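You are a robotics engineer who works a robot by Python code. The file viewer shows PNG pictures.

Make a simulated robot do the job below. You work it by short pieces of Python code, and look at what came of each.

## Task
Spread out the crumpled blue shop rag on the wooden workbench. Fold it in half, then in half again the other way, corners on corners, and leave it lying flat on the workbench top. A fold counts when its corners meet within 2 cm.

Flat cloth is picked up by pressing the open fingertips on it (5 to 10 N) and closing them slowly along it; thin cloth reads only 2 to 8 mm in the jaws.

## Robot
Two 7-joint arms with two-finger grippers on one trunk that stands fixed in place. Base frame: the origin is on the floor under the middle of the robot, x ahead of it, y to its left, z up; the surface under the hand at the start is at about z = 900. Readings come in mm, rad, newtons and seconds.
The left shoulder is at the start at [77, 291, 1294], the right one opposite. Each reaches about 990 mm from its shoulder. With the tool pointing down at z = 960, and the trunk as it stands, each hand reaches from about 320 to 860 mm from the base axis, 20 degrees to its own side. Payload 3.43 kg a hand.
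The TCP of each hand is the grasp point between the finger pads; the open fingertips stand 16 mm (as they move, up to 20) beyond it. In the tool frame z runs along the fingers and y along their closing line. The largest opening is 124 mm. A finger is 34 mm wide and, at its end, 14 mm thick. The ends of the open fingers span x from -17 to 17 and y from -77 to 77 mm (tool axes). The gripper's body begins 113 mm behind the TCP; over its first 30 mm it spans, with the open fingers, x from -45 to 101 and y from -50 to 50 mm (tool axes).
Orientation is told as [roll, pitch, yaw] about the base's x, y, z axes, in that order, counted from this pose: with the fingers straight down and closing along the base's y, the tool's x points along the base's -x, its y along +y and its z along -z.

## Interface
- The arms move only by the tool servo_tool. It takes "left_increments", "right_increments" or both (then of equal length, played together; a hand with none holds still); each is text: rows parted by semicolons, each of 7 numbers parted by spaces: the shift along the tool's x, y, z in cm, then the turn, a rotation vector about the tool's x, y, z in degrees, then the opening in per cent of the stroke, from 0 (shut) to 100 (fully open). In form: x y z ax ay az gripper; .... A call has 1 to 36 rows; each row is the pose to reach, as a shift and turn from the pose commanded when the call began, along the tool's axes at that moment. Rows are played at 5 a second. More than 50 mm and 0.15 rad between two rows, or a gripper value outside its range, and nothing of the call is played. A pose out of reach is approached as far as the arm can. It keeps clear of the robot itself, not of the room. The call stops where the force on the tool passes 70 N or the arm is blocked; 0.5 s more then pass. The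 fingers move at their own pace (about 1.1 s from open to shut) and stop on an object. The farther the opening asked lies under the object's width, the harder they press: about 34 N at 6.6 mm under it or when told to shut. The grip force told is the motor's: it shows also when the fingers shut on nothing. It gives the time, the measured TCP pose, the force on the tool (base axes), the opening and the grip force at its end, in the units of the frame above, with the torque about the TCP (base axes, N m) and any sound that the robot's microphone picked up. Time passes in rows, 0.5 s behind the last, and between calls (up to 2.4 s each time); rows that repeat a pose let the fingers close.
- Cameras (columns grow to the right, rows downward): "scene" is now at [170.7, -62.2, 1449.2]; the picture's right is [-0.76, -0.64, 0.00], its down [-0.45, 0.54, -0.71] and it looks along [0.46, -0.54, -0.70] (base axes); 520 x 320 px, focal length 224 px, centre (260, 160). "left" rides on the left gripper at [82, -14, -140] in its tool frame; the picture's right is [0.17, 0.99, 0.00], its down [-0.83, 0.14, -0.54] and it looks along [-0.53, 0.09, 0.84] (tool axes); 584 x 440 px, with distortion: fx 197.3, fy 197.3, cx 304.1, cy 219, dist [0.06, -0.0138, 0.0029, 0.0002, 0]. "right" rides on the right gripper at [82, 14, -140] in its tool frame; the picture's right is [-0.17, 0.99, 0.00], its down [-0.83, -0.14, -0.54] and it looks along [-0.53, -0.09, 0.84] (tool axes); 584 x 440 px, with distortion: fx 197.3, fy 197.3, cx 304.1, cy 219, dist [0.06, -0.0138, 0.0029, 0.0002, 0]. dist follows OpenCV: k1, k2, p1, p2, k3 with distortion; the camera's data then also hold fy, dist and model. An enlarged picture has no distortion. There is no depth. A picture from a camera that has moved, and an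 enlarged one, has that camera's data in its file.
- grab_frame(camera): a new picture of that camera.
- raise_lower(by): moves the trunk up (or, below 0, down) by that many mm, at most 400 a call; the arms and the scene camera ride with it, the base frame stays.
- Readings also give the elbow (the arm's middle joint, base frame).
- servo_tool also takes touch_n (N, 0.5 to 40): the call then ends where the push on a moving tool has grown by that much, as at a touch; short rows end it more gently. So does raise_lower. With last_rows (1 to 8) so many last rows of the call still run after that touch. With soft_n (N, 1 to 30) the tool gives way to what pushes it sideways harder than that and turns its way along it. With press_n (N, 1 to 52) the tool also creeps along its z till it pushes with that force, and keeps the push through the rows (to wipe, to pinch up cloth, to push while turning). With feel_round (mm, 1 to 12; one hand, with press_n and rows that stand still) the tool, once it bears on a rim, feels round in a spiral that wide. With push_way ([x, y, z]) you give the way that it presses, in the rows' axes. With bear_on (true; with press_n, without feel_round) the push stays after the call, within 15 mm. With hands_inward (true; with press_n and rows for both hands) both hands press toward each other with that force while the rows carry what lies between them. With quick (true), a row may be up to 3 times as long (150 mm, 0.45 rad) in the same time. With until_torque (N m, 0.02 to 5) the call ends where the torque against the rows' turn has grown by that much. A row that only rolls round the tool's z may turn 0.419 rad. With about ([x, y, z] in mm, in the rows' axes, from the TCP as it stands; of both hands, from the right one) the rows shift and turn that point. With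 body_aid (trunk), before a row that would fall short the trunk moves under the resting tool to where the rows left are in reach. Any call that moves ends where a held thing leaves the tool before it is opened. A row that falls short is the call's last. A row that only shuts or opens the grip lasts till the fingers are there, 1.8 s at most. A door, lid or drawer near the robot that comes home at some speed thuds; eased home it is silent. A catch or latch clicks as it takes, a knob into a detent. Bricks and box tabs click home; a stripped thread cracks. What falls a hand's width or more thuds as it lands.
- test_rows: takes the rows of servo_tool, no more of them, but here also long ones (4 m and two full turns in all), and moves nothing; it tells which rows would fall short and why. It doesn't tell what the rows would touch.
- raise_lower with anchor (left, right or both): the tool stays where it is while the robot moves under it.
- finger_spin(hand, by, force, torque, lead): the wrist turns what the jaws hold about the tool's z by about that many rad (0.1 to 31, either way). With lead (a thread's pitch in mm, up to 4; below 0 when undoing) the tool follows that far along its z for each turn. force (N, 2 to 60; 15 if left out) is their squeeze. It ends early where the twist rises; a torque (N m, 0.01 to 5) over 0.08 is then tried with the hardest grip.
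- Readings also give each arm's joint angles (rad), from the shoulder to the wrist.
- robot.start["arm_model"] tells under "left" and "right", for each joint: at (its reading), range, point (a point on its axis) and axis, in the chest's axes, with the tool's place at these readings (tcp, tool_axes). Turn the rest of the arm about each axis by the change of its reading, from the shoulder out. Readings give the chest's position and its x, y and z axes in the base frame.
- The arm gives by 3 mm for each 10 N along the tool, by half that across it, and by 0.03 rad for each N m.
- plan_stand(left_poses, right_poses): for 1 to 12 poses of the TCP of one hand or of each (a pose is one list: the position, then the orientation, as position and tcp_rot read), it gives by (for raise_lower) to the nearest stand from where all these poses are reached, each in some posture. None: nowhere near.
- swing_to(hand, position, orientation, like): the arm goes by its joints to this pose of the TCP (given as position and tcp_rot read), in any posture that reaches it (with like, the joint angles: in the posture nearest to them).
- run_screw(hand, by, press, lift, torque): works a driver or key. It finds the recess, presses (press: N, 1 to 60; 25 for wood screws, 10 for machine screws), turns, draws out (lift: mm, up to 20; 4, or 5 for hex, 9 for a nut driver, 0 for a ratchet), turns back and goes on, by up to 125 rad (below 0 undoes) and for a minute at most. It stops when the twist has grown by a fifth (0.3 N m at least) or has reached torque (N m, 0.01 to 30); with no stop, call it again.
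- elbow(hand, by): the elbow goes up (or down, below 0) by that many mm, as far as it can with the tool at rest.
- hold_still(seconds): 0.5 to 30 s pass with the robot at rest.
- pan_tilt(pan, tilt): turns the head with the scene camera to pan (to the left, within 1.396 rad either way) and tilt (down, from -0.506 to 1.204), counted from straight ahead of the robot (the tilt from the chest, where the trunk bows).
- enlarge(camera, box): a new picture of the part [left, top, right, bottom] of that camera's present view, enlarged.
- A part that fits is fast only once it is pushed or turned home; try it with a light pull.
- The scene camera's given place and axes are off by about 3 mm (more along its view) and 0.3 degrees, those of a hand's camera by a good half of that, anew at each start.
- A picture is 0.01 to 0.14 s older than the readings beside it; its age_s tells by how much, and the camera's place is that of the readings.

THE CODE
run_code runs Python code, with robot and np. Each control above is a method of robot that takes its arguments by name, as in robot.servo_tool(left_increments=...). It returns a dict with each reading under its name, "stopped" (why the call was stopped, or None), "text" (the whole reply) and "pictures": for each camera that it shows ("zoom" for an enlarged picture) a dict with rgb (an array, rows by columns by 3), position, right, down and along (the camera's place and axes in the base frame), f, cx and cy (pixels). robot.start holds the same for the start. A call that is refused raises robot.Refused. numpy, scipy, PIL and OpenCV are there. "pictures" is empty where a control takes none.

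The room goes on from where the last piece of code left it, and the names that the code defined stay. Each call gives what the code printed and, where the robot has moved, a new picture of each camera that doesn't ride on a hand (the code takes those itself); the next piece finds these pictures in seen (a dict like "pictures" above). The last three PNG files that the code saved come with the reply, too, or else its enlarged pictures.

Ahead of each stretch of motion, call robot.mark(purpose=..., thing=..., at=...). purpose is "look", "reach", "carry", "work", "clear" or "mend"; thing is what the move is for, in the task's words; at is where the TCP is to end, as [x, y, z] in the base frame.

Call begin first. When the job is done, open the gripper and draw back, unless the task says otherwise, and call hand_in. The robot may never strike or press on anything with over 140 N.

Request:
begin()

```text
The code runs in /workdir/runs/start0.
time_s: 0.0
left_position: [432.6, -32.4, 1172.9]
left_tcp_rot: [0.0, 0.0, 0.0]
left_force: [0.0, -0.1, 0.3]
left_torque: [-0.02, -0.01, -0.01]
left_opening: 123.9
left_finger_force: 0.0
left_joint angles: [2.665, -0.016, -1.649, 1.742, -1.365, 0.588, -2.918]
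left_elbow: [392.7, 251.6, 1512.6]
right_position: [432.8, -524.6, 1172.4]
right_tcp_rot: [0.0, 0.001, 0.0]
right_force: [-0.5, -0.1, 0.1]
right_torque: [0.02, 0.0, -0.01]
right_opening: 124.0
right_finger_force: 0.0
right_joint angles: [0.278, 2.201, 0.302, 1.965, -1.349, 0.581, 2.194]
right_elbow: [156.0, -597.2, 1514.1]
trunk travel left (down, up): [-450.0, 141.0]
chest position: [58.1, -1.0, 1303.6]
chest axes: [[0.8867, 0.0, -0.4623], [0.0, 1.0, 0.0], [0.4623, 0.0, 0.8867]]
head pan, tilt: [-0.869, 0.782]
at 0 s; pictures: scene
```

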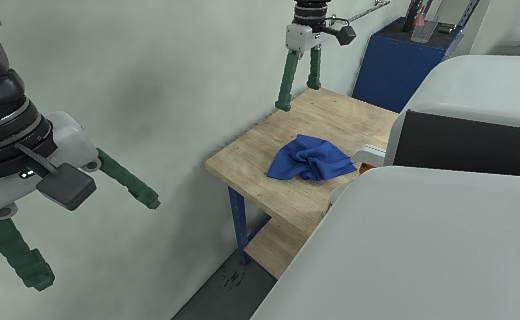

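```python
from PIL import Image
import json
print({k:(v if k not in('pictures','arm_model') else '...') for k,v in robot.start.items()})
print(robot.start['arm_model'])
def save(p,name,s=1):
    im=Image.fromarray(p['rgb'])
    if s!=1: im=im.resize((int(im.width*s),int(im.height*s)),Image.LANCZOS)
    im.save(name)
P={}
for c in ['scene','left','right']:
    r=robot.grab_frame(camera=c)
    P[c]=r['pictures'][c]
    print(c,{k:v for k,v in P[c].items() if k!='rgb'})
    save(P[c],c+'.png',2)
```

```text
{'stopped': None, 'text': 'time_s: 0.0\nleft_position: [432.6, -32.4, 1172.9]\nleft_tcp_rot: [0.0, 0.0, 0.0]\nleft_force: [0.0, -0.1, 0.3]\nleft_torque: [-0.02, -0.01, -0.01]\nleft_opening: 123.9\nleft_finger_force: 0.0\nleft_joint angles: [2.665, -0.016, -1.649, 1.742, -1.365, 0.588, -2.918]\nleft_elbow: [392.7, 251.6, 1512.6]\nright_position: [432.8, -524.6, 1172.4]\nright_tcp_rot: [0.0, 0.001, 0.0]\nright_force: [-0.5, -0.1, 0.1]\nright_torque: [0.02, 0.0, -0.01]\nright_opening: 124.0\nright_finger_force: 0.0\nright_joint angles: [0.278, 2.201, 0.302, 1.965, -1.349, 0.581, 2.194]\nright_elbow: [156.0, -597.2, 1514.1]\ntrunk travel left (down, up): [-450.0, 141.0]\nchest position: [58.1, -1.0, 1303.6]\nchest axes: [[0.8867, 0.0, -0.4623], [0.0, 1.0, 0.0], [0.4623, 0.0, 0.8867]]\nhead pan, tilt: [-0.869, 0.782]', 'time_s': 0.0, 'left_position': [432.6, -32.4, 1172.9], 'left_tcp_rot': [0.0, 0.0, 0.0], 'left_force': [0.0, -0.1, 0.3], 'left_torque': [-0.02, -0.01, -0.01], 'left_opening': 123.9, 'left_finger_force': 0.0, 'left_joint angles': [2.665, -0.016, -1.649, 1.742, -1.365, 0.588, -2.918], 'left_elbow': [392.7, 251.6, 1512.6], 'right_position': [432.8, -524.6, 1172.4], 'right_tcp_rot': [0.0, 0.001, 0.0], 'right_force': [-0.5, -0.1, 0.1], 'right_torque': [0.02, 0.0, -0.01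], 'right_opening': 124.0, 'right_finger_force': 0.0, 'right_joint angles': [0.278, 2.201, 0.302, 1.965, -1.349, 0.581, 2.194], 'right_elbow': [156.0, -597.2, 1514.1], 'trunk travel left (down, up)': [-450.0, 141.0], 'chest position': [58.1, -1.0, 1303.6], 'chest axes': [[0.8867, 0.0, -0.4623], [0.0, 1.0, 0.0], [0.4623, 0.0, 0.8867]], 'head pan, tilt': [-0.869, 0.782], 'pictures': '...', 'arm_model': '...'}
{'left': {'at': [2.66512, -0.01536, -1.65003, 1.74184, -1.36467, 0.58853, -2.91767], 'range': [[-1.15192, 2.96706], [-0.40143, 2.56563], [-2.56563, 2.56563], [0.03491, 2.51327], [-1.46608, 1.46608], [-2.00713, 2.00713], [-3.00197, 3.00197]], 'point': [[20.0, 216.0, 0.0], [20.0, 291.0, 0.0], [72.9, 289.2, 102.6], [198.5, 253.1, 340.3], [209.1, -22.2, 313.0], [278.4, -32.1, 273.9], [303.9, -32.0, 225.1]], 'axis': [[0.0, -1.0, 0.0], [-0.8886, 0.0, 0.4587], [-0.4586, 0.0153, -0.8885], [0.8864, 0.0791, -0.4562], [-0.4627, 0.1847, -0.867], [0.1968, 0.975, 0.1027], [-0.4621, -0.0001, 0.8868]], 'slides': [False, False, False, False, False, False, False], 'tcp': [391.7, -32.0, 56.6], 'tool_axes': [[-0.8868, -0.0001, -0.4621], [-0.0002, 1.0, 0.0001], [0.4621, 0.0001, -0.8868]]}, 'right': {'at': [0.27663, 2.20086, 0.30142, 1.96542, -1.34931, 0.58067, 2.19458], 'range': [[-1.15192, 2.96706], [-0.40143, 2.56563], [-2.56563, 2.56563], [0.03491, 2.51327], [-1.46608, 1.46608], [-2.00713, 2.00713], [-3.00197, 3.00197]], 'point': [[20.0, -216.1, 0.0], [20.0, -291.0, 0.0], [1.4, -384.2, 65.4], [-14.5, -596.3, 233.9], [224.7, -488.2, 321.6], [278.6, -524.0, 274.0], [304.0, -524.0, 225.2]], 'axis': [[0.0, -1.0, 0.0], [-0.962, 0.0, -0.2732], [-0.161, -0.808, 0.5668], [-0.4963, 0.5627, 0.6611], [0.1794, -0.6786, 0.7123], [0.7197, 0.5842, 0.3752], [0.4623, 0.0, -0.8867]], 'slides': [False, False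, False, False, False, False, False], 'tcp': [391.8, -524.0, 56.7], 'tool_axes': [[-0.8867, 0.0, -0.4623], [0.0, 1.0, 0.0], [0.4623, 0.0, -0.8867]]}}
scene {'position': array([ 170.7,  -62.2, 1449.2]), 'right': array([-0.7643, -0.6449,  0.    ]), 'down': array([-0.4542,  0.5383, -0.7099]), 'along': array([ 0.4578, -0.5425, -0.7044]), 'f': 224.1, 'cx': 260.0, 'cy': 160.0, 'age_s': 0.03}
left {'position': array([ 351.4,  -45.9, 1312.7]), 'right': array([-1.663e-01,  9.861e-01,  2.000e-04]), 'down': array([0.8313, 0.1401, 0.5379]), 'along': array([ 0.5304,  0.0896, -0.843 ]), 'f': 197.3, 'cx': 304.1, 'cy': 219.0, 'fy': 197.3, 'dist': array([ 0.06  , -0.0138,  0.0029,  0.0002,  0.    ]), 'model': 'radial', 'age_s': 0.019}
right {'position': array([ 351.3, -510.3, 1311.5]), 'right': array([ 1.651e-01,  9.863e-01, -2.000e-04]), 'down': array([ 0.8308, -0.139 ,  0.5388]), 'along': array([ 0.5314, -0.0891, -0.8424]), 'f': 197.3, 'cx': 304.1, 'cy': 219.0, 'fy': 197.3, 'dist': array([ 0.06  , -0.0138,  0.0029,  0.0002,  0.    ]), 'model': 'radial', 'age_s': 0.029}
at 0 s; pictures: scene.png, left.png, right.png
```

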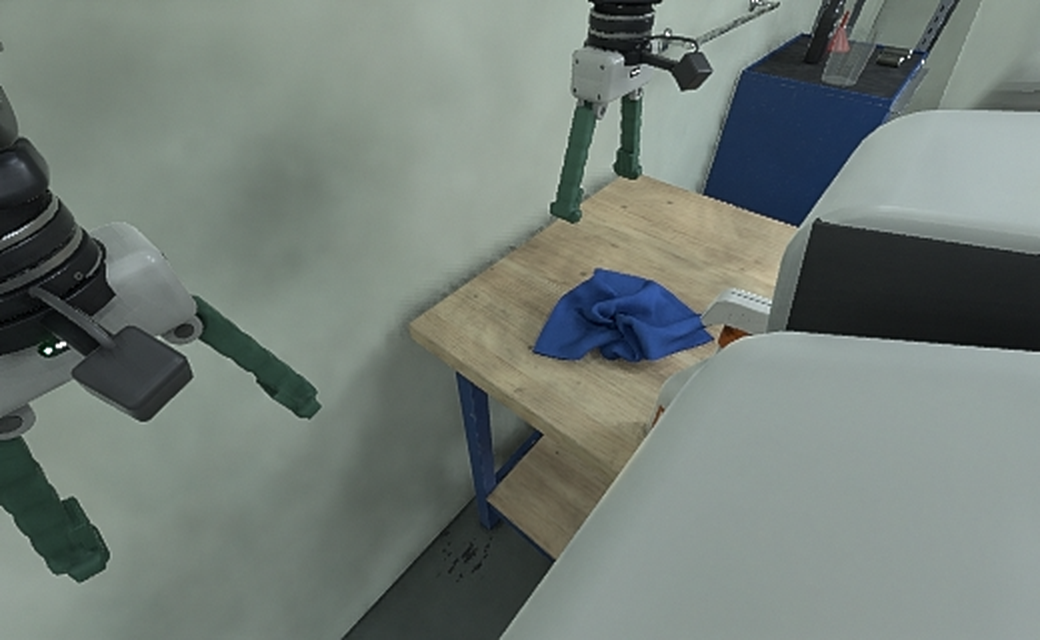

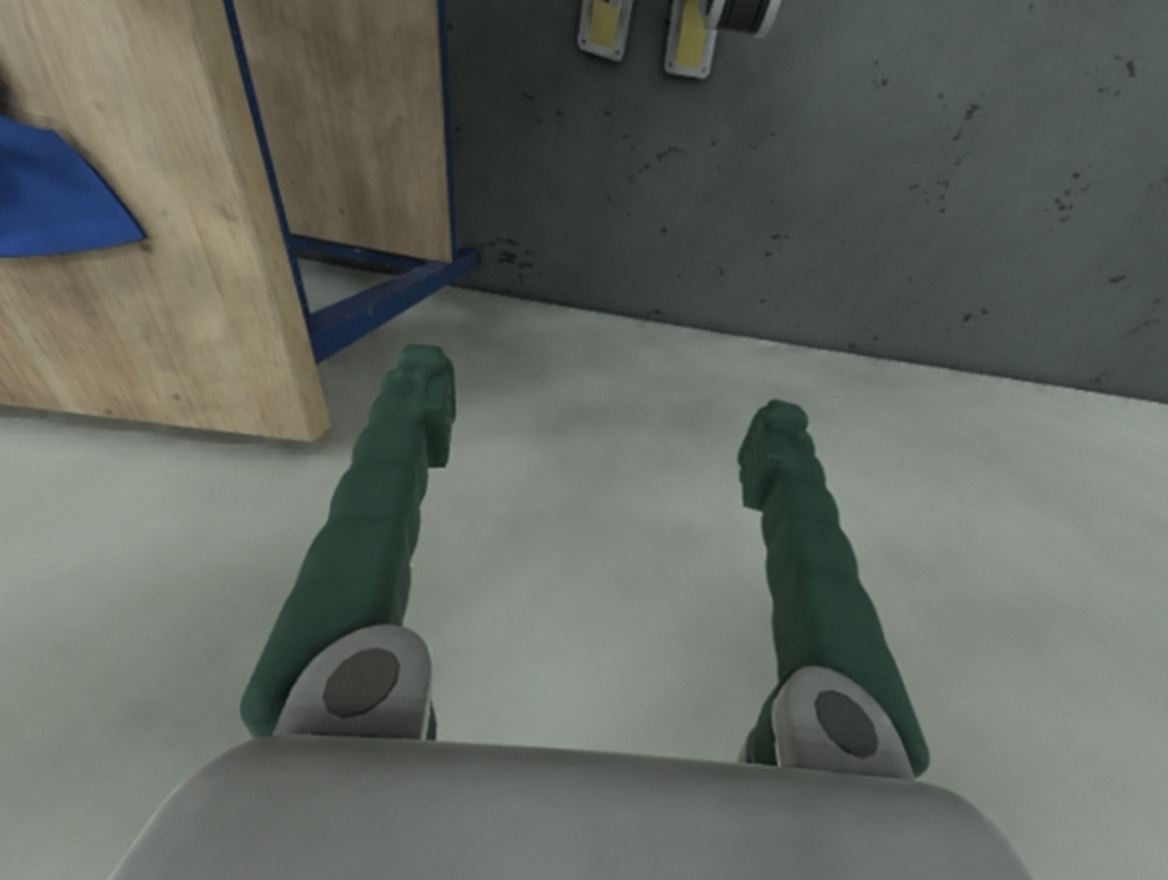

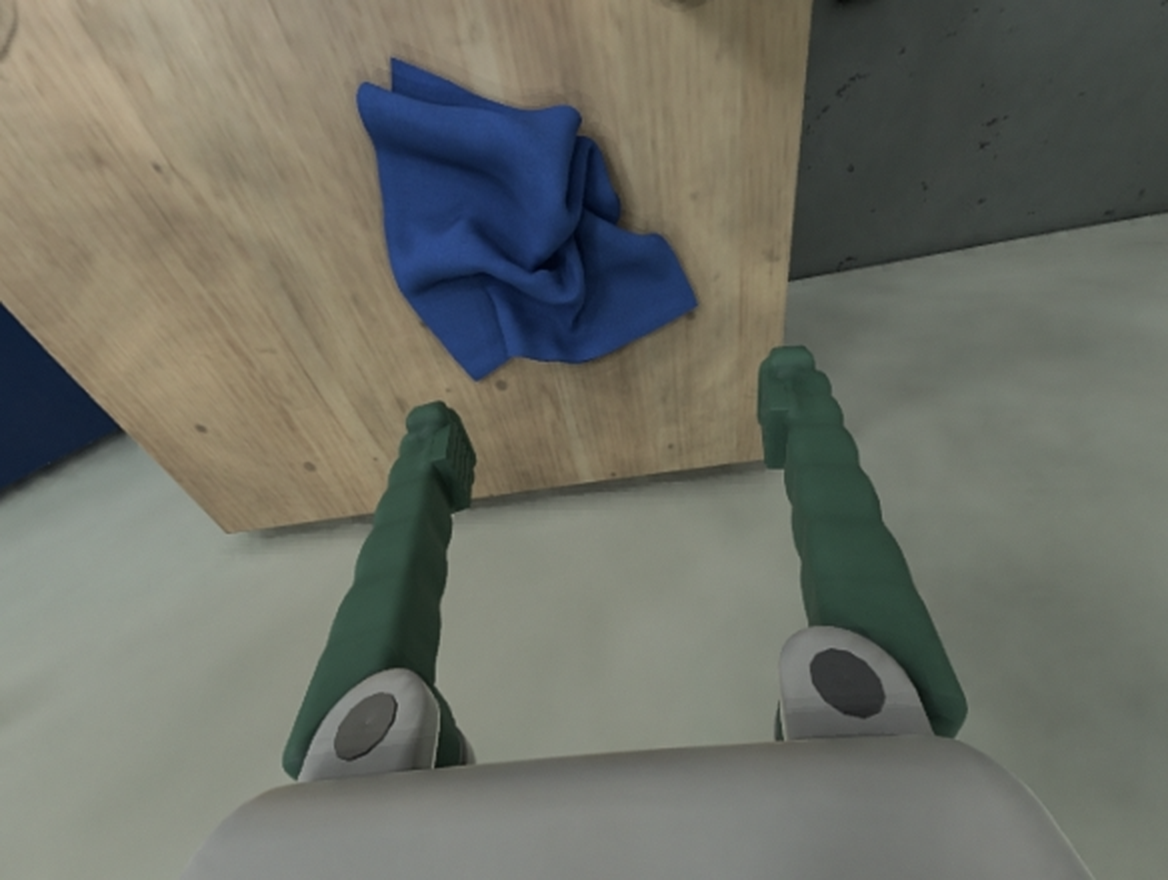

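```python
import cv2
from PIL import ImageDraw
def proj(p,X):
    X=np.asarray(X,float); d=X-p['position']
    z=d@p['along']; x=(d@p['right'])/z; y=(d@p['down'])/z
    if 'dist' in p and p.get('dist') is not None:
        k1,k2,p1,p2,k3=p['dist']; r2=x*x+y*y
        rad=1+k1*r2+k2*r2**2+k3*r2**3
        xd=x*rad+2*p1*x*y+p2*(r2+2*x*x); yd=y*rad+p1*(r2+2*y*y)+2*p2*x*y
        bad=(r2>4.2)|(z<=0)
        x,y=xd,yd
    else: bad=z<=0
    u=p['f']*x+p['cx']; v=p.get('fy',p['f'])*y+p['cy']
    u=np.where(bad,-1e4,u); v=np.where(bad,-1e4,v)
    return np.stack([u,v],-1)
def ray(p,u,v):
    x=(u-p['cx'])/p['f']; y=(v-p['cy'])/p.get('fy',p['f'])
    if 'dist' in p and p.get('dist') is not None:
        k1,k2,p1,p2,k3=p['dist']; xd,yd=x,y
        for i in range(50):
            r2=x*x+y*y; rad=1+k1*r2+k2*r2**2+k3*r2**3
            x=(xd-(2*p1*x*y+p2*(r2+2*x*x)))/rad; y=(yd-(p1*(r2+2*y*y)+2*p2*x*y))/rad
    d=x*p['right']+y*p['down']+p['along']
    return d/np.linalg.norm(d)
def hit(p,u,v,z):
    d=ray(p,u,v); return p['position']+d*(z-p['position'][2])/d[2]
def tri(obs):
    A=np.zeros((3,3));b=np.zeros(3)
    for p,u,v in obs:
        d=ray(p,u,v);M=np.eye(3)-np.outer(d,d);A+=M;b+=M@p['position']
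    X=np.linalg.solve(A,b)
    return X,[np.round(proj(p,X)-[u,v],1) for p,u,v in obs]
def ortho(p,z,xr=(0,800),yr=(-1100,-200),s=1.0,grid=50,name=None,marks=()):
    # picture: up = +x, right = -y
    W=int((yr[1]-yr[0])*s);H=int((xr[1]-xr[0])*s)
    Y,X=np.meshgrid(yr[1]-(np.arange(W)+.5)/s,xr[1]-(np.arange(H)+.5)/s)
    uv=proj(p,np.stack([X,Y,np.full_like(X,z)],-1)).astype(np.float32)
    im=cv2.remap(p['rgb'],uv[...,0],uv[...,1],cv2.INTER_CUBIC)
    if name is None: return im
    I=Image.fromarray(im);D=ImageDraw.Draw(I,'RGBA')
    if grid:
        for x in range(int(np.ceil(xr[0]/grid))*grid,int(xr[1])+1,grid):
            r=(xr[1]-x)*s;D.line([(0,r),(W,r)],fill=(255,255,255,60));D.text((2,r),str(x),fill=(255,0,0,255))
        for y in range(int(np.ceil(yr[0]/grid))*grid,int(yr[1])+1,grid):
            c=(yr[1]-y)*s;D.line([(c,0),(c,H)],fill=(255,255,255,60));D.text((c+1,2),str(y),fill=(255,0,0,255))
    for m in marks:
        c=(yr[1]-m[1])*s;r=(xr[1]-m[0])*s;D.ellipse([c-3,r-3,c+3,r+3],outline=(255,255,0,255))
    I.save(name);return im
print(tri([(P['scene'],411/2,325/2),(P['left'],312/2,441/2)]))
print(tri([(P['scene'],533/2,351/2),(P['left'],147/2,238/2),(P['right'],697/2,304/2)]))
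print(tri([(P['scene'],640/2,174/2),(P['right'],228/2,532/2)]))
ortho(P['right'],900,name='o1.png',xr=(-100,900),yr=(-1300,-200))
ortho(P['scene'],900,name='o2.png',xr=(-100,900),yr=(-1300,-200))
r=robot.enlarge(camera='right',box=[160,10,370,210]);Z0=r['pictures']['zoom'];save(Z0,'z.png');print(Z0['rgb'].shape)
```

```text
(array([ 687.98690622, -369.59355246,  877.03915807]), [array([-0.3, -0.9]), array([ 0.9, -1.2])])
(array([ 464.80246231, -440.33394692,  905.54498443]), [array([-0.6, -0.4]), array([-0., -1.]), array([-0.3, -0.2])])
(array([  619.19324259, -1025.0885571 ,   944.80326806]), [array([-2.4, -2.3]), array([-1.8, -6.5])])
(443, 584, 3)
at 0 s; pictures: o1.png, o2.png, z.png
```

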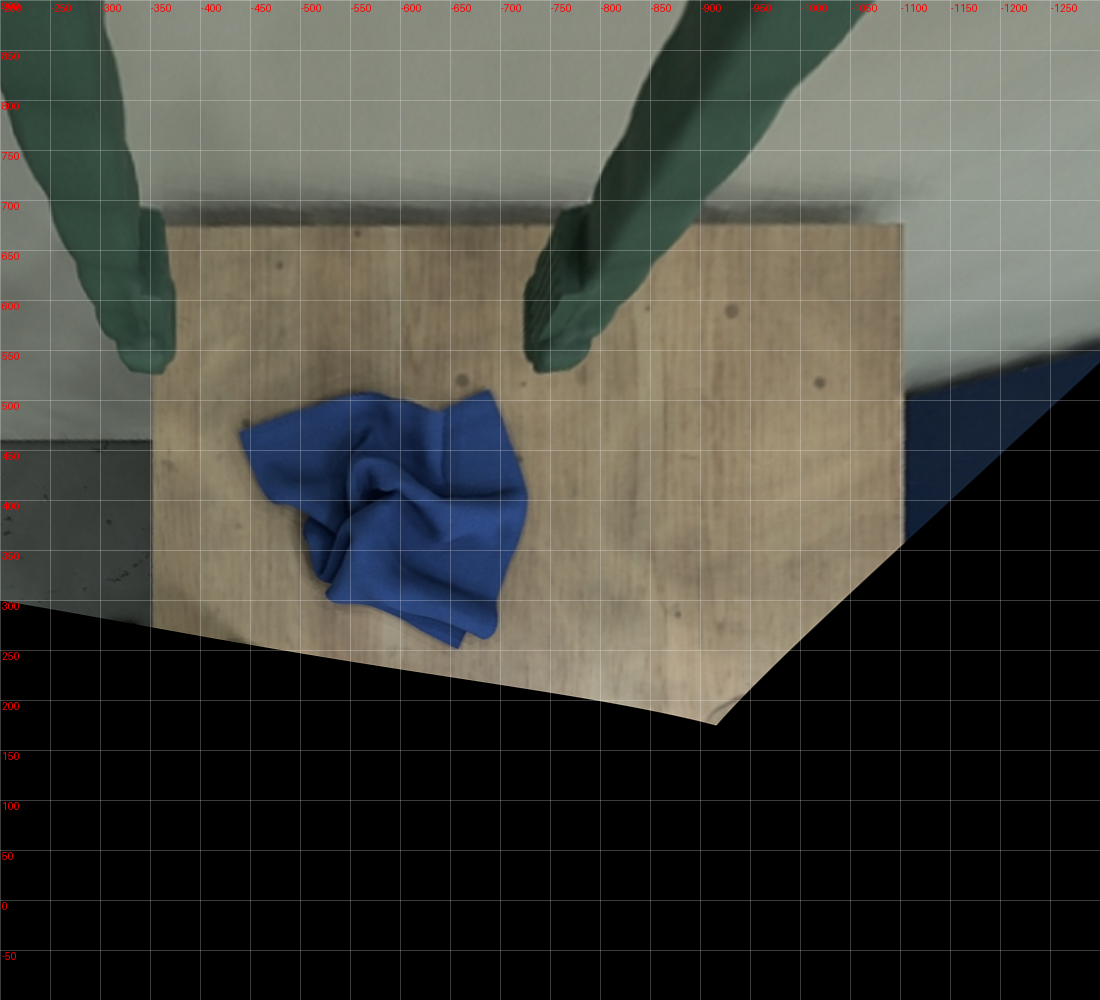

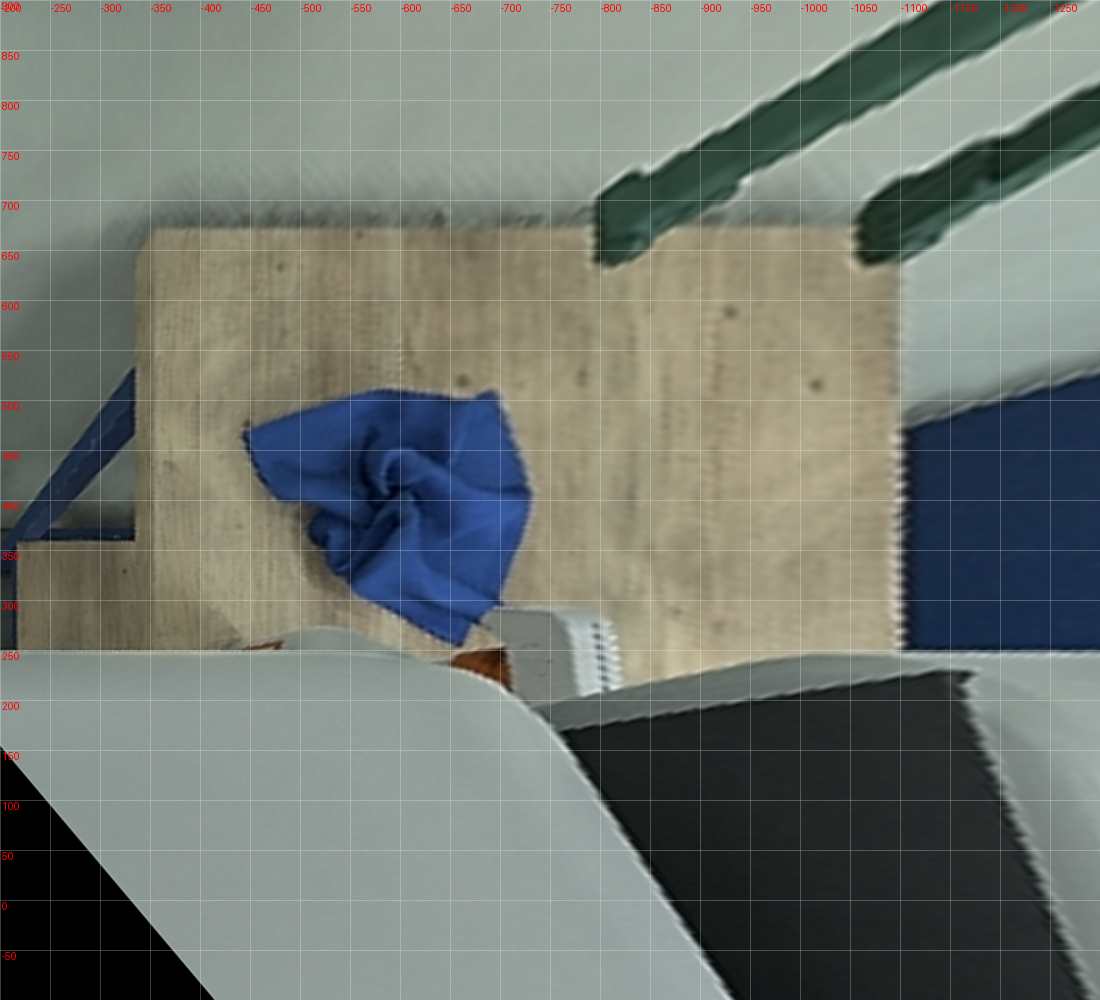

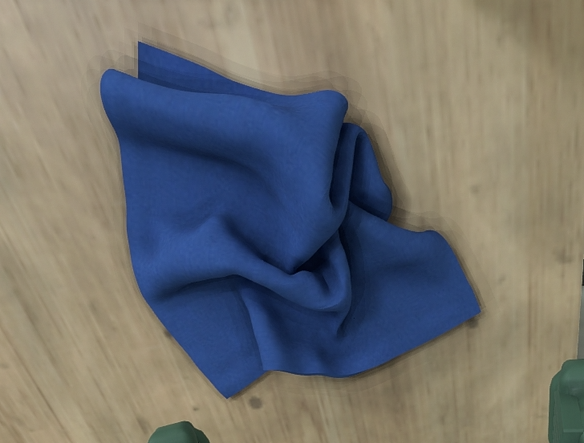

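```python
r=robot.enlarge(camera='scene',box=[255,120,385,200]);Z1=r['pictures']['zoom'];save(Z1,'z1.png',2)
r=robot.enlarge(camera='right',box=[170,15,320,130]);Z2=r['pictures']['zoom'];save(Z2,'z2.png',2)
r=robot.enlarge(camera='right',box=[200,90,360,210]);Z3=r['pictures']['zoom'];save(Z3,'z3.png',2)
```

```text
at 0 s; pictures: z1.png, z2.png, z3.png
```

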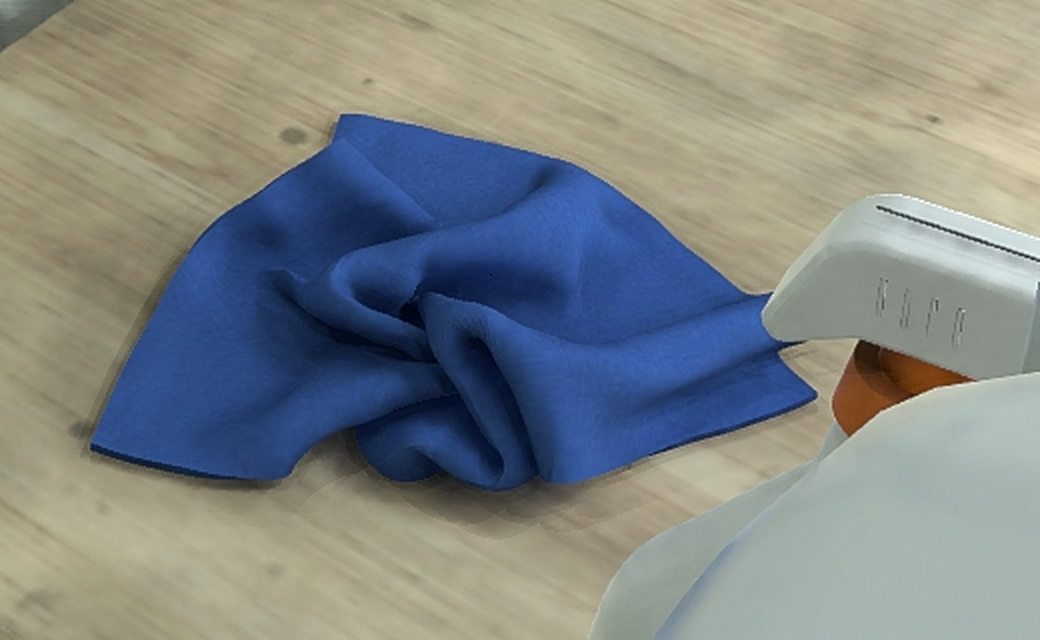

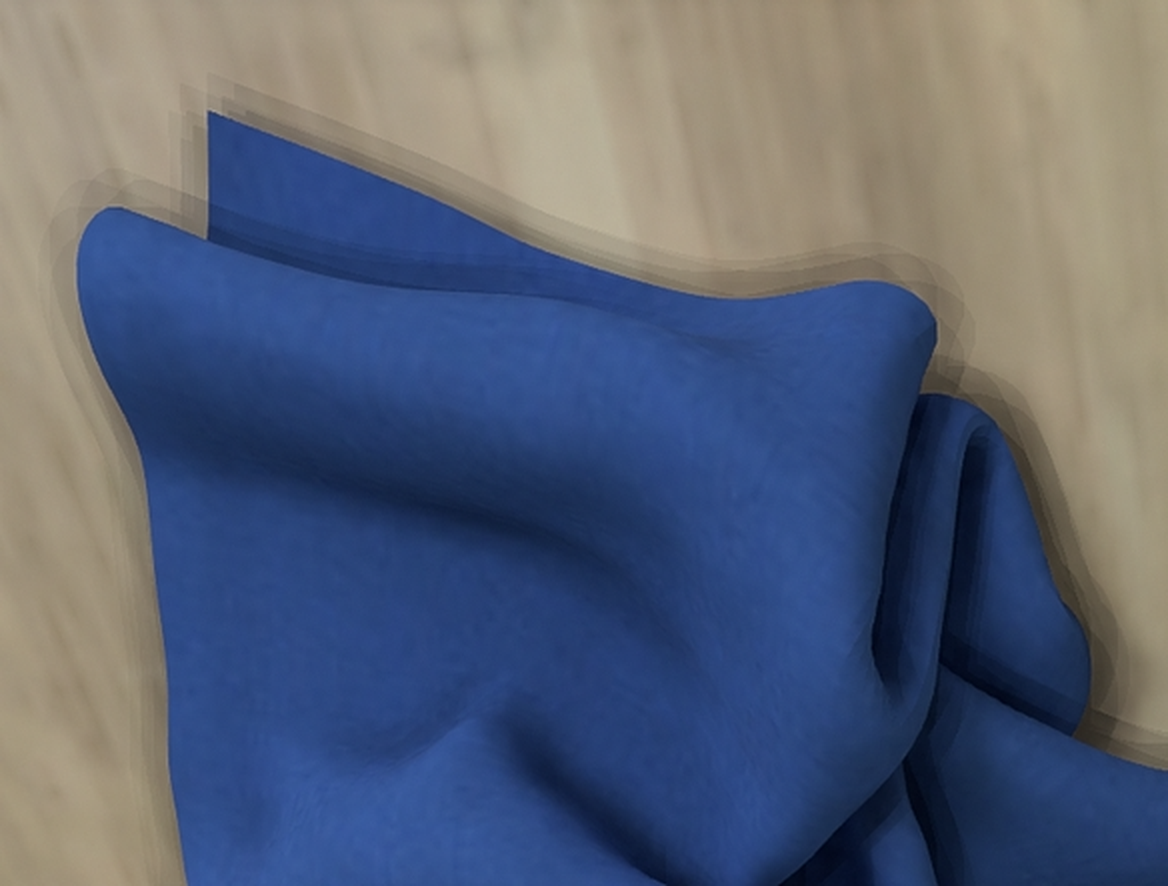

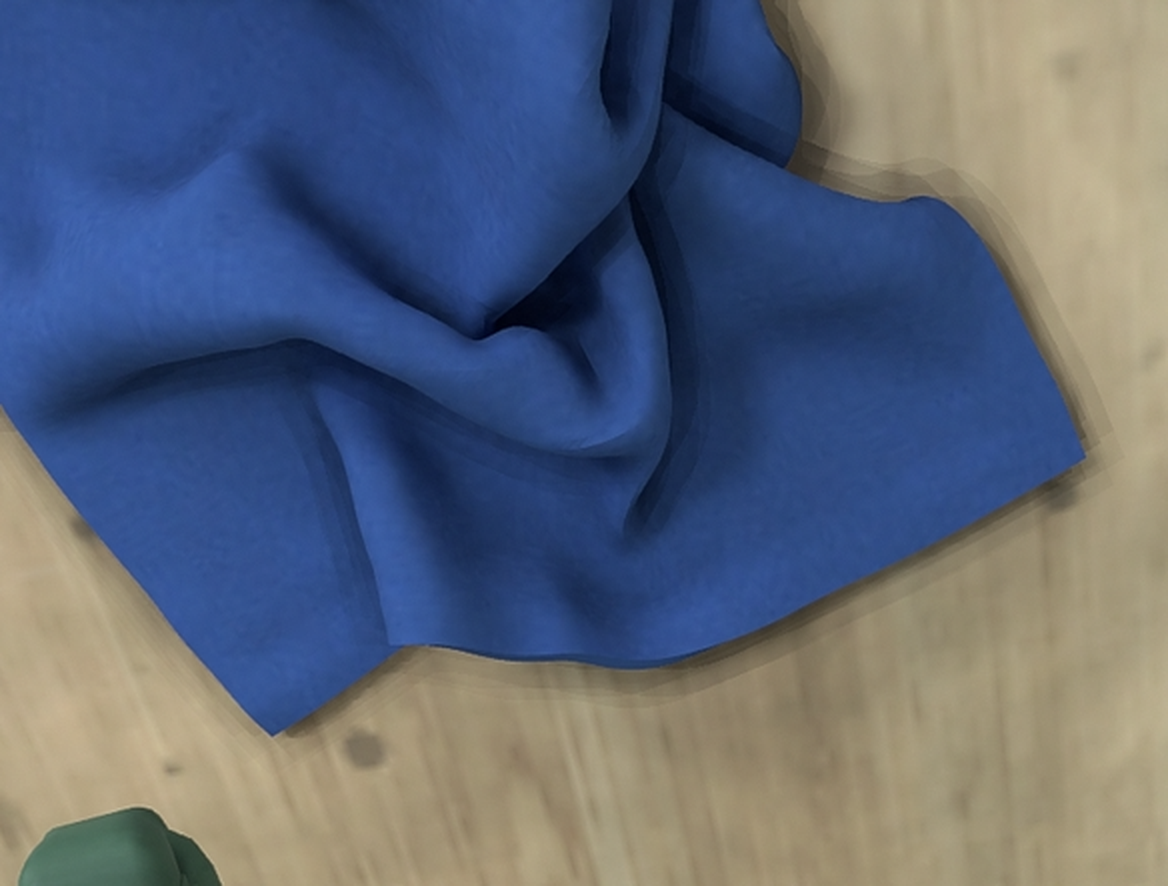

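```python
from scipy.spatial.transform import Rotation as Rot
R0=np.diag([-1.,1,-1])
def rpy2R(rpy): return Rot.from_euler('xyz',rpy).as_matrix()@R0
def R2rpy(R): return Rot.from_matrix(R@R0).as_euler('xyz')
def mkR(yaw,tilt=0,tdir=0):
    # yaw in deg; fingers lean by tilt deg toward the horizontal direction tdir (deg)
    Rz=Rot.from_euler('z',yaw,degrees=True).as_matrix()@R0
    a=np.radians(tdir); ax=np.array([np.sin(a),-np.cos(a),0])
    return Rot.from_rotvec(ax*np.radians(tilt)).as_matrix()@Rz
print(mkR(0,30,0)[:,2])
def pose(p,R): return [float(v) for v in p]+[float(v) for v in R2rpy(R)]
for pt in [(465,-450,915),(300,-420,915),(570,-420,915),(400,-400,1200)]:
  for tilt in [0,20,35,50]:
    d=np.degrees(np.arctan2(pt[1]-291,pt[0]-77))
    try:
        r=robot.plan_stand(left_poses=[pose(pt,mkR(d,tilt,d))])
        print(pt,tilt,r['text'][:200].replace('\n',' | '))
    except Exception as e: print(pt,tilt,'E',e)
```

```text
[ 0.5        0.        -0.8660254]
(465, -450, 915) 0 by: None
(465, -450, 915) 20 by: None
(465, -450, 915) 35 by: None
(465, -450, 915) 50 by: None
(300, -420, 915) 0 by: None
(300, -420, 915) 20 by: None
(300, -420, 915) 35 by: None
(300, -420, 915) 50 by: None
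(570, -420, 915) 0 by: None
(570, -420, 915) 20 by: None
(570, -420, 915) 35 by: None
(570, -420, 915) 50 by: None
(400, -400, 1200) 0 by: None
(400, -400, 1200) 20 by: None
(400, -400, 1200) 35 by: None
(400, -400, 1200) 50 by: None
at 0 s; pictures: scene
```

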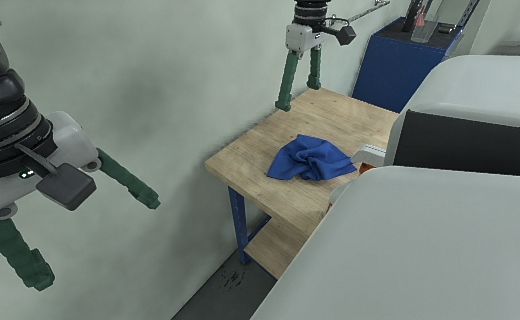

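```python
import time
t=time.time()
for pt in [(430,-250,915),(430,-330,915),(430,-380,915),(430,-420,915)]:
  out=[]
  for tilt in [0,30,60]:
   for dy in [0,180]:
    d=np.degrees(np.arctan2(pt[1]-291,pt[0]-77))
    r=robot.plan_stand(left_poses=[pose(pt,mkR(d+dy,tilt,d))])
    out.append((tilt,dy,r['by']))
  print(pt,out)
print(time.time()-t)
for pt in [(465,-450,915),(300,-420,915),(570,-420,915),(570,-720,915),(270,-720,915),(500,-800,915),(300,-900,915)]:
  out=[]
  for yaw in [0,-45,-90,-135,180,45,90,135]:
    r=robot.plan_stand(right_poses=[pose(pt,mkR(yaw))])
    out.append((yaw,r['by']))
  print(pt,out)
print(r['text'])
```

```text
(430, -250, 915) [(0, 0, None), (0, 180, None), (30, 0, 0.0), (30, 180, 0.0), (60, 0, 0.0), (60, 180, 0.0)]
(430, -330, 915) [(0, 0, None), (0, 180, None), (30, 0, None), (30, 180, None), (60, 0, 0.0), (60, 180, 0.0)]
(430, -380, 915) [(0, 0, None), (0, 180, None), (30, 0, None), (30, 180, None), (60, 0, None), (60, 180, -100.0)]
(430, -420, 915) [(0, 0, None), (0, 180, None), (30, 0, None), (30, 180, None), (60, 0, None), (60, 180, None)]
3.3924598693847656
(465, -450, 915) [(0, 0.0), (-45, 0.0), (-90, 0.0), (-135, 0.0), (180, 0.0), (45, 0.0), (90, 0.0), (135, 0.0)]
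(300, -420, 915) [(0, 0.0), (-45, 0.0), (-90, 0.0), (-135, 0.0), (180, 0.0), (45, 0.0), (90, 0.0), (135, 0.0)]
(570, -420, 915) [(0, 0.0), (-45, 0.0), (-90, 0.0), (-135, 0.0), (180, 0.0), (45, 0.0), (90, 0.0), (135, 0.0)]
(570, -720, 915) [(0, -200.0), (-45, -200.0), (-90, -200.0), (-135, -200.0), (180, -200.0), (45, -200.0), (90, -200.0), (135, -200.0)]
(270, -720, 915) [(0, 0.0), (-45, 0.0), (-90, 0.0), (-135, 0.0), (180, 0.0), (45, 0.0), (90, 0.0), (135, 0.0)]
(500, -800, 915) [(0, -200.0), (-45, -200.0), (-90, -200.0), (-135, -200.0), (180, -200.0), (45, -200.0), (90, -200.0), (135, -200.0)]
(300, -900, 915) [(0, -100.0), (-45, -100.0), (-90, -100.0), (-135, -100.0), (180, -100.0), (45, -100.0), (90, -100.0), (135, -100.0)]
by: -100.0
at 0 s; pictures: scene
```

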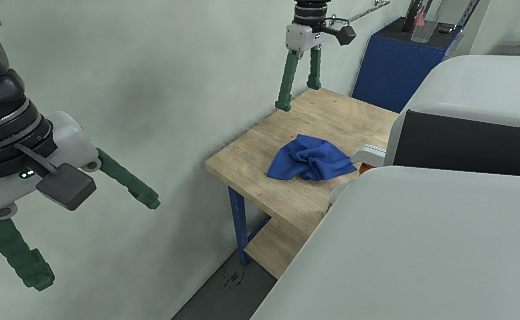

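```python
ys=list(range(-450,-1001,-50))
print('     ',ys)
for x in [620,570,520,470,420,370,300,230]:
    out=[]
    for y in ys:
        r=robot.plan_stand(right_poses=[pose((x,y,918),mkR(64))])
        out.append(r['by'])
    print(x,out)
```

```text
      [-450, -500, -550, -600, -650, -700, -750, -800, -850, -900, -950, -1000]
620 [0.0, 0.0, -100.0, -200.0, -200.0, -200.0, -200.0, None, None, None, None, None]
570 [0.0, 0.0, 0.0, 0.0, -100.0, -200.0, -200.0, -200.0, None, None, None, None]
520 [0.0, 0.0, 0.0, 0.0, 0.0, -100.0, -200.0, -200.0, -200.0, None, None, None]
470 [0.0, 0.0, 0.0, 0.0, 0.0, 0.0, -100.0, -200.0, -200.0, None, None, None]
420 [0.0, 0.0, 0.0, 0.0, 0.0, 0.0, 0.0, -200.0, -200.0, -200.0, None, None]
370 [0.0, 0.0, 0.0, 0.0, 0.0, 0.0, 0.0, -100.0, -100.0, -100.0, None, None]
300 [0.0, 0.0, 0.0, 0.0, 0.0, 0.0, 0.0, 0.0, -100.0, -100.0, -100.0, None]
230 [100.0, 0.0, 0.0, 0.0, 0.0, 0.0, 0.0, 0.0, 0.0, -100.0, -100.0, None]
at 0 s; pictures: scene
```

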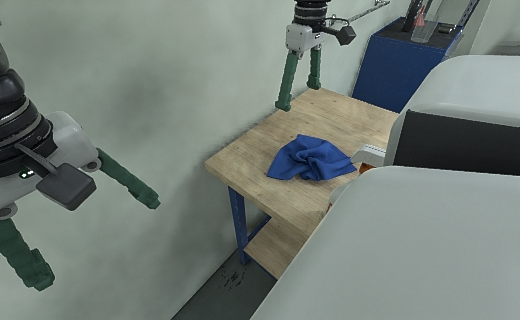

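```python
from scipy.spatial.transform import Slerp
S={'r':robot.start}
CMD={'p':np.array(robot.start['right_position'],float),'R':mkR(0),'g':100.}
def show(r):
    print('t',r.get('time_s'),'pos',r['right_position'],'rot',np.round(np.degrees(r['right_tcp_rot']),1),'F',r['right_force'],'open',r['right_opening'],'grip',r['right_finger_force'],'stopped',r['stopped'])
    print('  q',r['right_joint angles'],'elbow',r['right_elbow'],'chest',r['chest position'])
    extra=[l for l in r['text'].split('\n') if not l.startswith(('time_s','left_','right_','trunk','chest','head'))]
    if extra: print('  ',extra)
def rows_of(path):
    p0,Rs=CMD['p'],CMD['R'];out=[]
    for p,R,g in path:
        d=Rs.T@(np.asarray(p)-p0)/10; rv=Rot.from_matrix(Rs.T@R).as_rotvec(degrees=True)
        out.append(' '.join('%.3f'%v for v in list(d)+list(rv))+' %.1f'%g)
    return '; '.join(out)
def seg(a,b,n=None,v=40,w=7.5,ease=True):
    (p0,Ra,g0),(p1,Rb,g1)=a,b
    p0=np.asarray(p0,float);p1=np.asarray(p1,float)
    rv=Rot.from_matrix(Ra.T@Rb).as_rotvec();ang=np.degrees(np.linalg.norm(rv))
    if n is None: n=max(1,int(np.ceil(max(np.linalg.norm(p1-p0)/v,ang/w)*(1.25 if ease else 1))))
    out=[]
    for i in range(1,n+1):
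        t=i/n
        if ease: t=0.5*t+0.5*(3*t*t-2*t**3)
        out.append((p0+(p1-p0)*t,Ra@Rot.from_rotvec(rv*t).as_matrix(),g0+(g1-g0)*t))
    return out
def cur(): return (CMD['p'].copy(),CMD['R'].copy(),CMD['g'])
def test(path):
    r=robot.test_rows(right_increments=rows_of(path));print('TEST',r['text'][:600]);return r
def play(path,resync=False,**kw):
    r=robot.servo_tool(right_increments=rows_of(path),**kw);S['r']=r;show(r)
    p,R,g=path[-1]
    CMD.update(p=np.array(p,float),R=R,g=g)
    if resync or r['stopped'] or np.linalg.norm(np.array(r['right_position'])-p)>4:
        CMD['p']=np.array(r['right_position'],float)
        Rm=rpy2R(r['right_tcp_rot'])
        if np.linalg.norm(Rot.from_matrix(R.T@Rm).as_rotvec())>0.03: CMD['R']=Rm
        print('  resynced')
    return r
def shot(c='right'):
    return robot.grab_frame(camera=c)['pictures'][c]
def pct(mm): return mm/124*100
path=seg(cur(),((476,-673,1110),mkR(64),pct(42)))
print(len(path));r=test(path)
```

```text
11
TEST every row is in reach
at 0 s; pictures: scene
```

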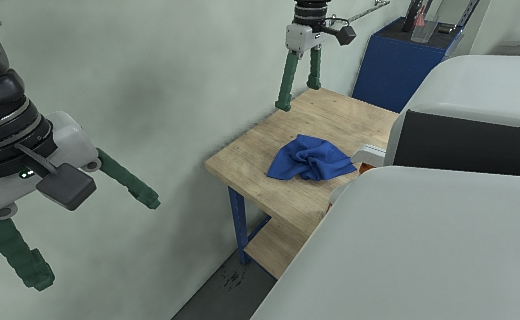

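```python
robot.mark(purpose='reach',thing='far right corner of the blue shop rag',at=[476,-673,920])
r=play(path)
p1=shot();save(p1,'r.png',2)
ortho(p1,900,name='o1.png',xr=(-100,750),yr=(-1100,-250),s=1.2)
```

```text
t 2.8 pos [476.5, -671.5, 1111.2] rot [-0.1  0.  64.2] F [-0.3, -0.3, -0.2] open 41.7 grip 0.1 stopped None
  q [0.072, 2.293, -0.068, 1.536, -1.002, 0.672, 0.749] elbow [207.3, -581.9, 1514.3] chest [59.2, -0.2, 1304.6]
   ["right joints allow a turn about the tool's z of: [2.443, -4.014]"]
at 3 s; pictures: scene, r.png, o1.png
```

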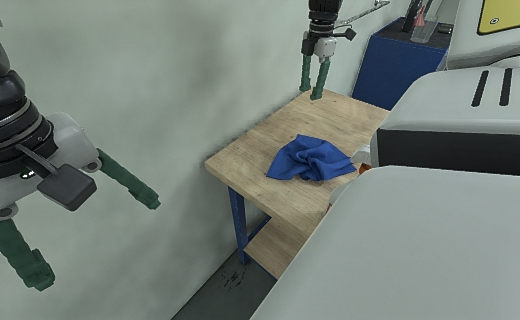

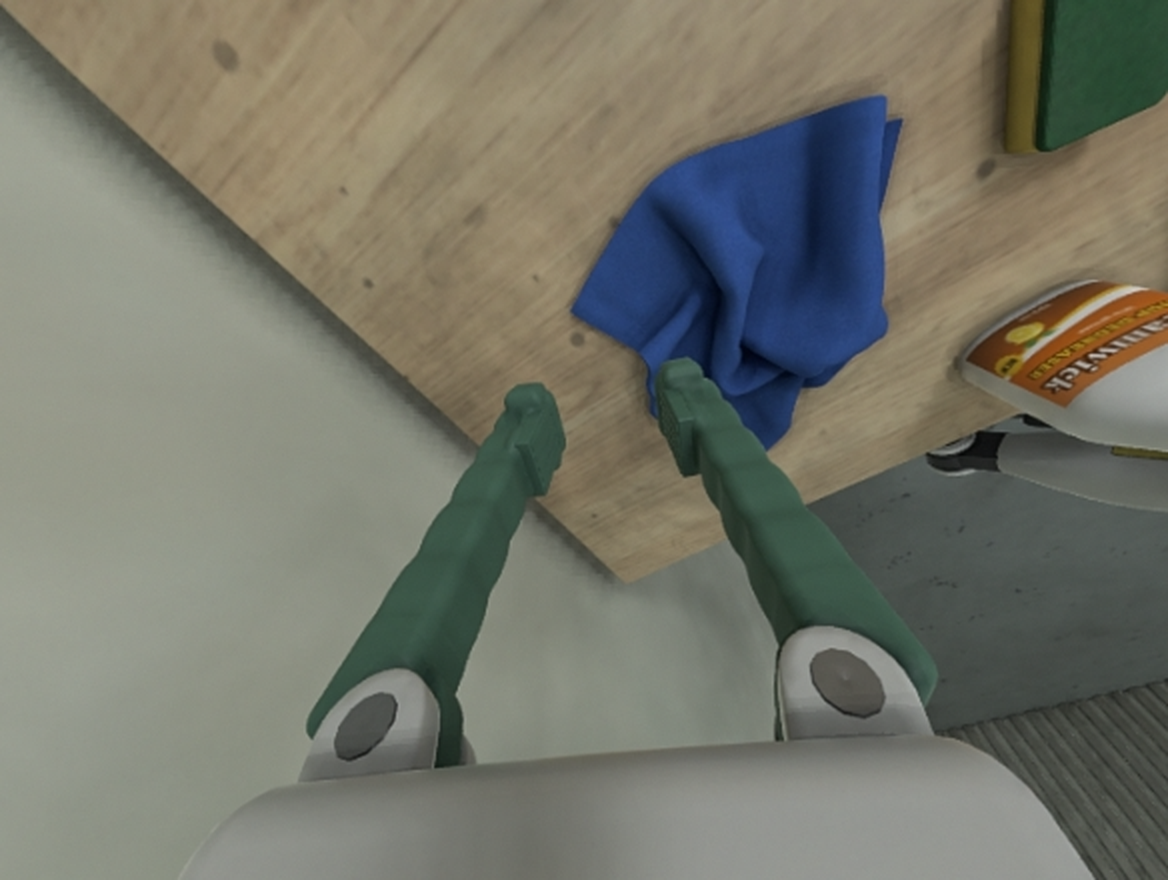

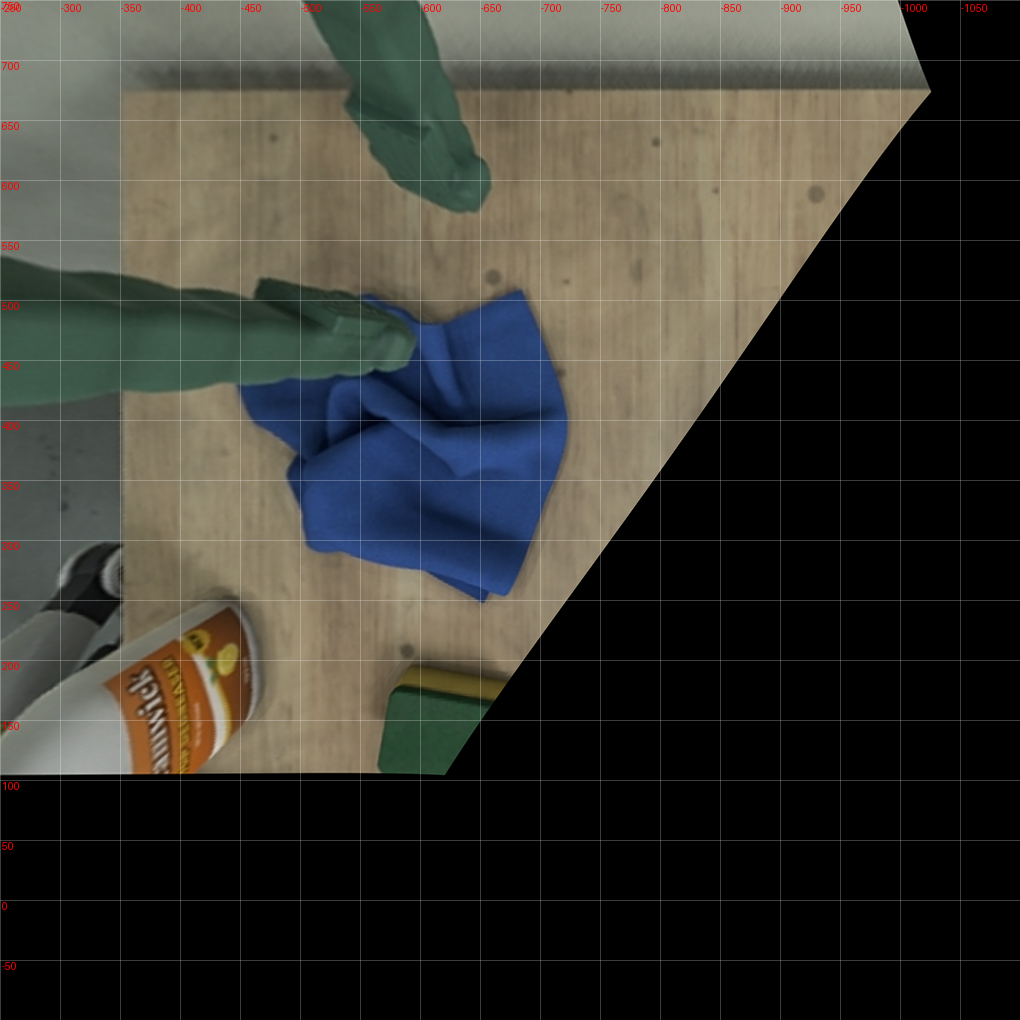

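```python
print('B',tri([(p1,572/2,313/2),(P['right'],478/2,380/2),(Z1,341/2,114/2),(Z3,273/2,736/2)]))
print('knot',tri([(p1,578/2,340/2),(Z3,363/2,749/2),(Z1,293/2,135/2)]))
print('C',tri([(p1,903/2,119/2),(Z2,208/2,111/2),(Z1,817/2,397/2)]))
print('A',tri([(Z3,1086/2,456/2),(Z1,91/2,446/2),(P['left'],147/2,238/2)]))
print('lobe',tri([(p1,822/2,386/2),(Z2,1088/2,660/2)]))
for tgt,tilt in [((515,-745,945),0),((530,-770,945),10),((548,-810,945),20),((548,-810,945),30),((560,-840,945),35)]:
    print(tgt,tilt,end=' ')
    test([((476,-673,1000),mkR(64),30),((476,-673,920),mkR(64),30),(tgt,mkR(45,tilt,-48),30)])
```

```text
B (array([ 506.33464202, -683.2545871 ,  907.38038251]), [array([-0.2, -0.2]), array([-0.6, -0.3]), array([-2.5, -1.9]), array([ 1.3, -4. ])])
knot (array([ 517.43433979, -660.55956549,  902.1244688 ]), [array([-0.1, -0.4]), array([ 0.2, -3.2]), array([-1.8, -1.6])])
C (array([ 250.8251695 , -654.27993875,  905.75148415]), [array([-1.1, -0.1]), array([ 1.7, -6.3]), array([-0.6, -1.4])])
A (array([ 464.97327394, -439.50808341,  905.92182274]), [array([-1.4, -2.6]), array([-2.6, -2.3]), array([ 0.3, -0.7])])
lobe (array([ 365.05303153, -504.99125608,  926.59468834]), [array([-2.1,  2. ]), array([ -5. , -10.7])])
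(515, -745, 945) 0 TEST every row is in reach
(530, -770, 945) 10 TEST every row is in reach
(548, -810, 945) 20 TEST every row is in reach
(548, -810, 945) 30 TEST every row is in reach
(560, -840, 945) 35 TEST every row is in reach
at 3 s; pictures: scene
```

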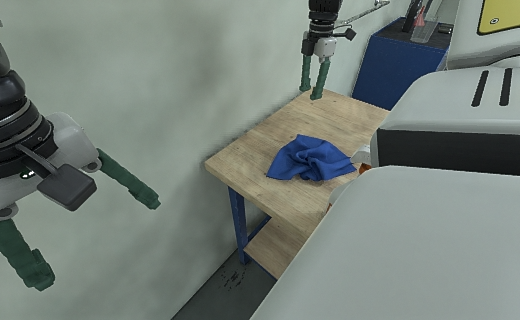

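```python
def ok(path):
    r=robot.test_rows(right_increments=rows_of(path));return 'every row is in reach' in r['text']
for az in [-25,-45,-60,-75]:
    out=[]
    for rad in [600,620,640,660,680,700]:
        pt=(77+rad*np.cos(np.radians(az)),-291+rad*np.sin(np.radians(az)),918)
        out.append((rad,ok([((pt[0],pt[1],1000),mkR(64),30),(pt,mkR(64),30)])))
    print(az,out)
test([((560,-800,1000),mkR(64),30),((560,-800,918),mkR(64),30)])
```

```text
-25 [(600, True), (620, True), (640, True), (660, True), (680, False), (700, False)]
-45 [(600, True), (620, True), (640, True), (660, True), (680, True), (700, True)]
-60 [(600, True), (620, True), (640, True), (660, True), (680, True), (700, True)]
-75 [(600, True), (620, True), (640, True), (660, True), (680, True), (700, True)]
TEST every row is in reach
at 3 s; pictures: scene
```

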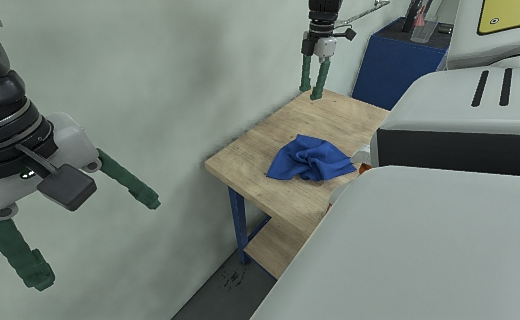

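```python
gB=np.array([507,-684])+34*np.array([np.cos(np.radians(156)),np.sin(np.radians(156))])
robot.mark(purpose='reach',thing='far right corner of the blue shop rag',at=[gB[0],gB[1],920])
Rg=mkR(66)
r=play(seg(cur(),((gB[0],gB[1],938),Rg,pct(40))))
p2=shot();save(p2,'r0.png',2)
r=play(seg(cur(),((gB[0],gB[1],912),Rg,pct(40)),n=7,ease=False),touch_n=3)
print(r['text'])
p3=shot();save(p3,'r.png',2)
```

```text
t 4.8 pos [477.0, -668.1, 937.8] rot [ 0.2  0.  66. ] F [-0.5, -0.1, -0.3] open 40.5 grip 0.0 stopped None
  q [-0.29, 2.143, 0.049, 1.543, -0.773, 0.422, 0.819] elbow [244.2, -613.5, 1420.3] chest [59.4, -0.1, 1304.6]
   ["right joints allow a turn about the tool's z of: [2.269, -4.189]"]
t 6.5 pos [476.5, -668.8, 923.3] rot [ 0.2  0.  66. ] F [-0.1, 0.1, 1.9] open 40.5 grip 0.1 stopped stopped in row 6 (right hand): the force on the tool changed by as much as was asked; the commanded pose now lies on the row's line, as far along as the tool got
  q [-0.333, 2.136, 0.065, 1.534, -0.75, 0.407, 0.824] elbow [248.2, -615.8, 1416.1] chest [59.1, -0.0, 1304.6]
   ["right joints allow a turn about the tool's z of: [2.269, -4.189]", "stopped in row 6 (right hand): the force on the tool changed by as much as was asked; the commanded pose now lies on the row's line, as far along as the tool got"]
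  resynced
time_s: 6.5
left_position: [432.4, -32.3, 1172.9]
left_tcp_rot: [0.0, 0.0, 0.0]
left_force: [-0.1, 0.2, 0.4]
left_torque: [0.0, 0.03, 0.03]
left_opening: 123.9
left_finger_force: 0.1
left_joint angles: [2.662, -0.016, -1.651, 1.742, -1.363, 0.586, -2.916]
left_elbow: [392.6, 253.2, 1514.4]
right_position: [476.5, -668.8, 923.3]
right_tcp_rot: [0.004, 0.0, 1.152]
right_force: [-0.1, 0.1, 1.9]
right_torque: [-0.03, -0.03, -0.01]
right_opening: 40.5
right_finger_force: 0.1
right_joint angles: [-0.333, 2.136, 0.065, 1.534, -0.75, 0.407, 0.824]
right_elbow: [248.2, -615.8, 1416.1]
right joints allow a turn about the tool's z of: [2.269, -4.189]
trunk travel left (down, up): [-451.0, 140.0]
chest position: [59.1, -0.0, 1304.6]
chest axes: [[0.8874, -0.0001, -0.461], [0.0, 1.0, -0.0001], [0.461, 0.0001, 0.8874]]
head pan, tilt: [-0.869, 0.782]
stopped in row 6 (right hand): the force on the tool changed by as much as was asked; the commanded pose now lies on the row's line, as far along as the tool got
at 7 s; pictures: scene, r0.png, r.png
```

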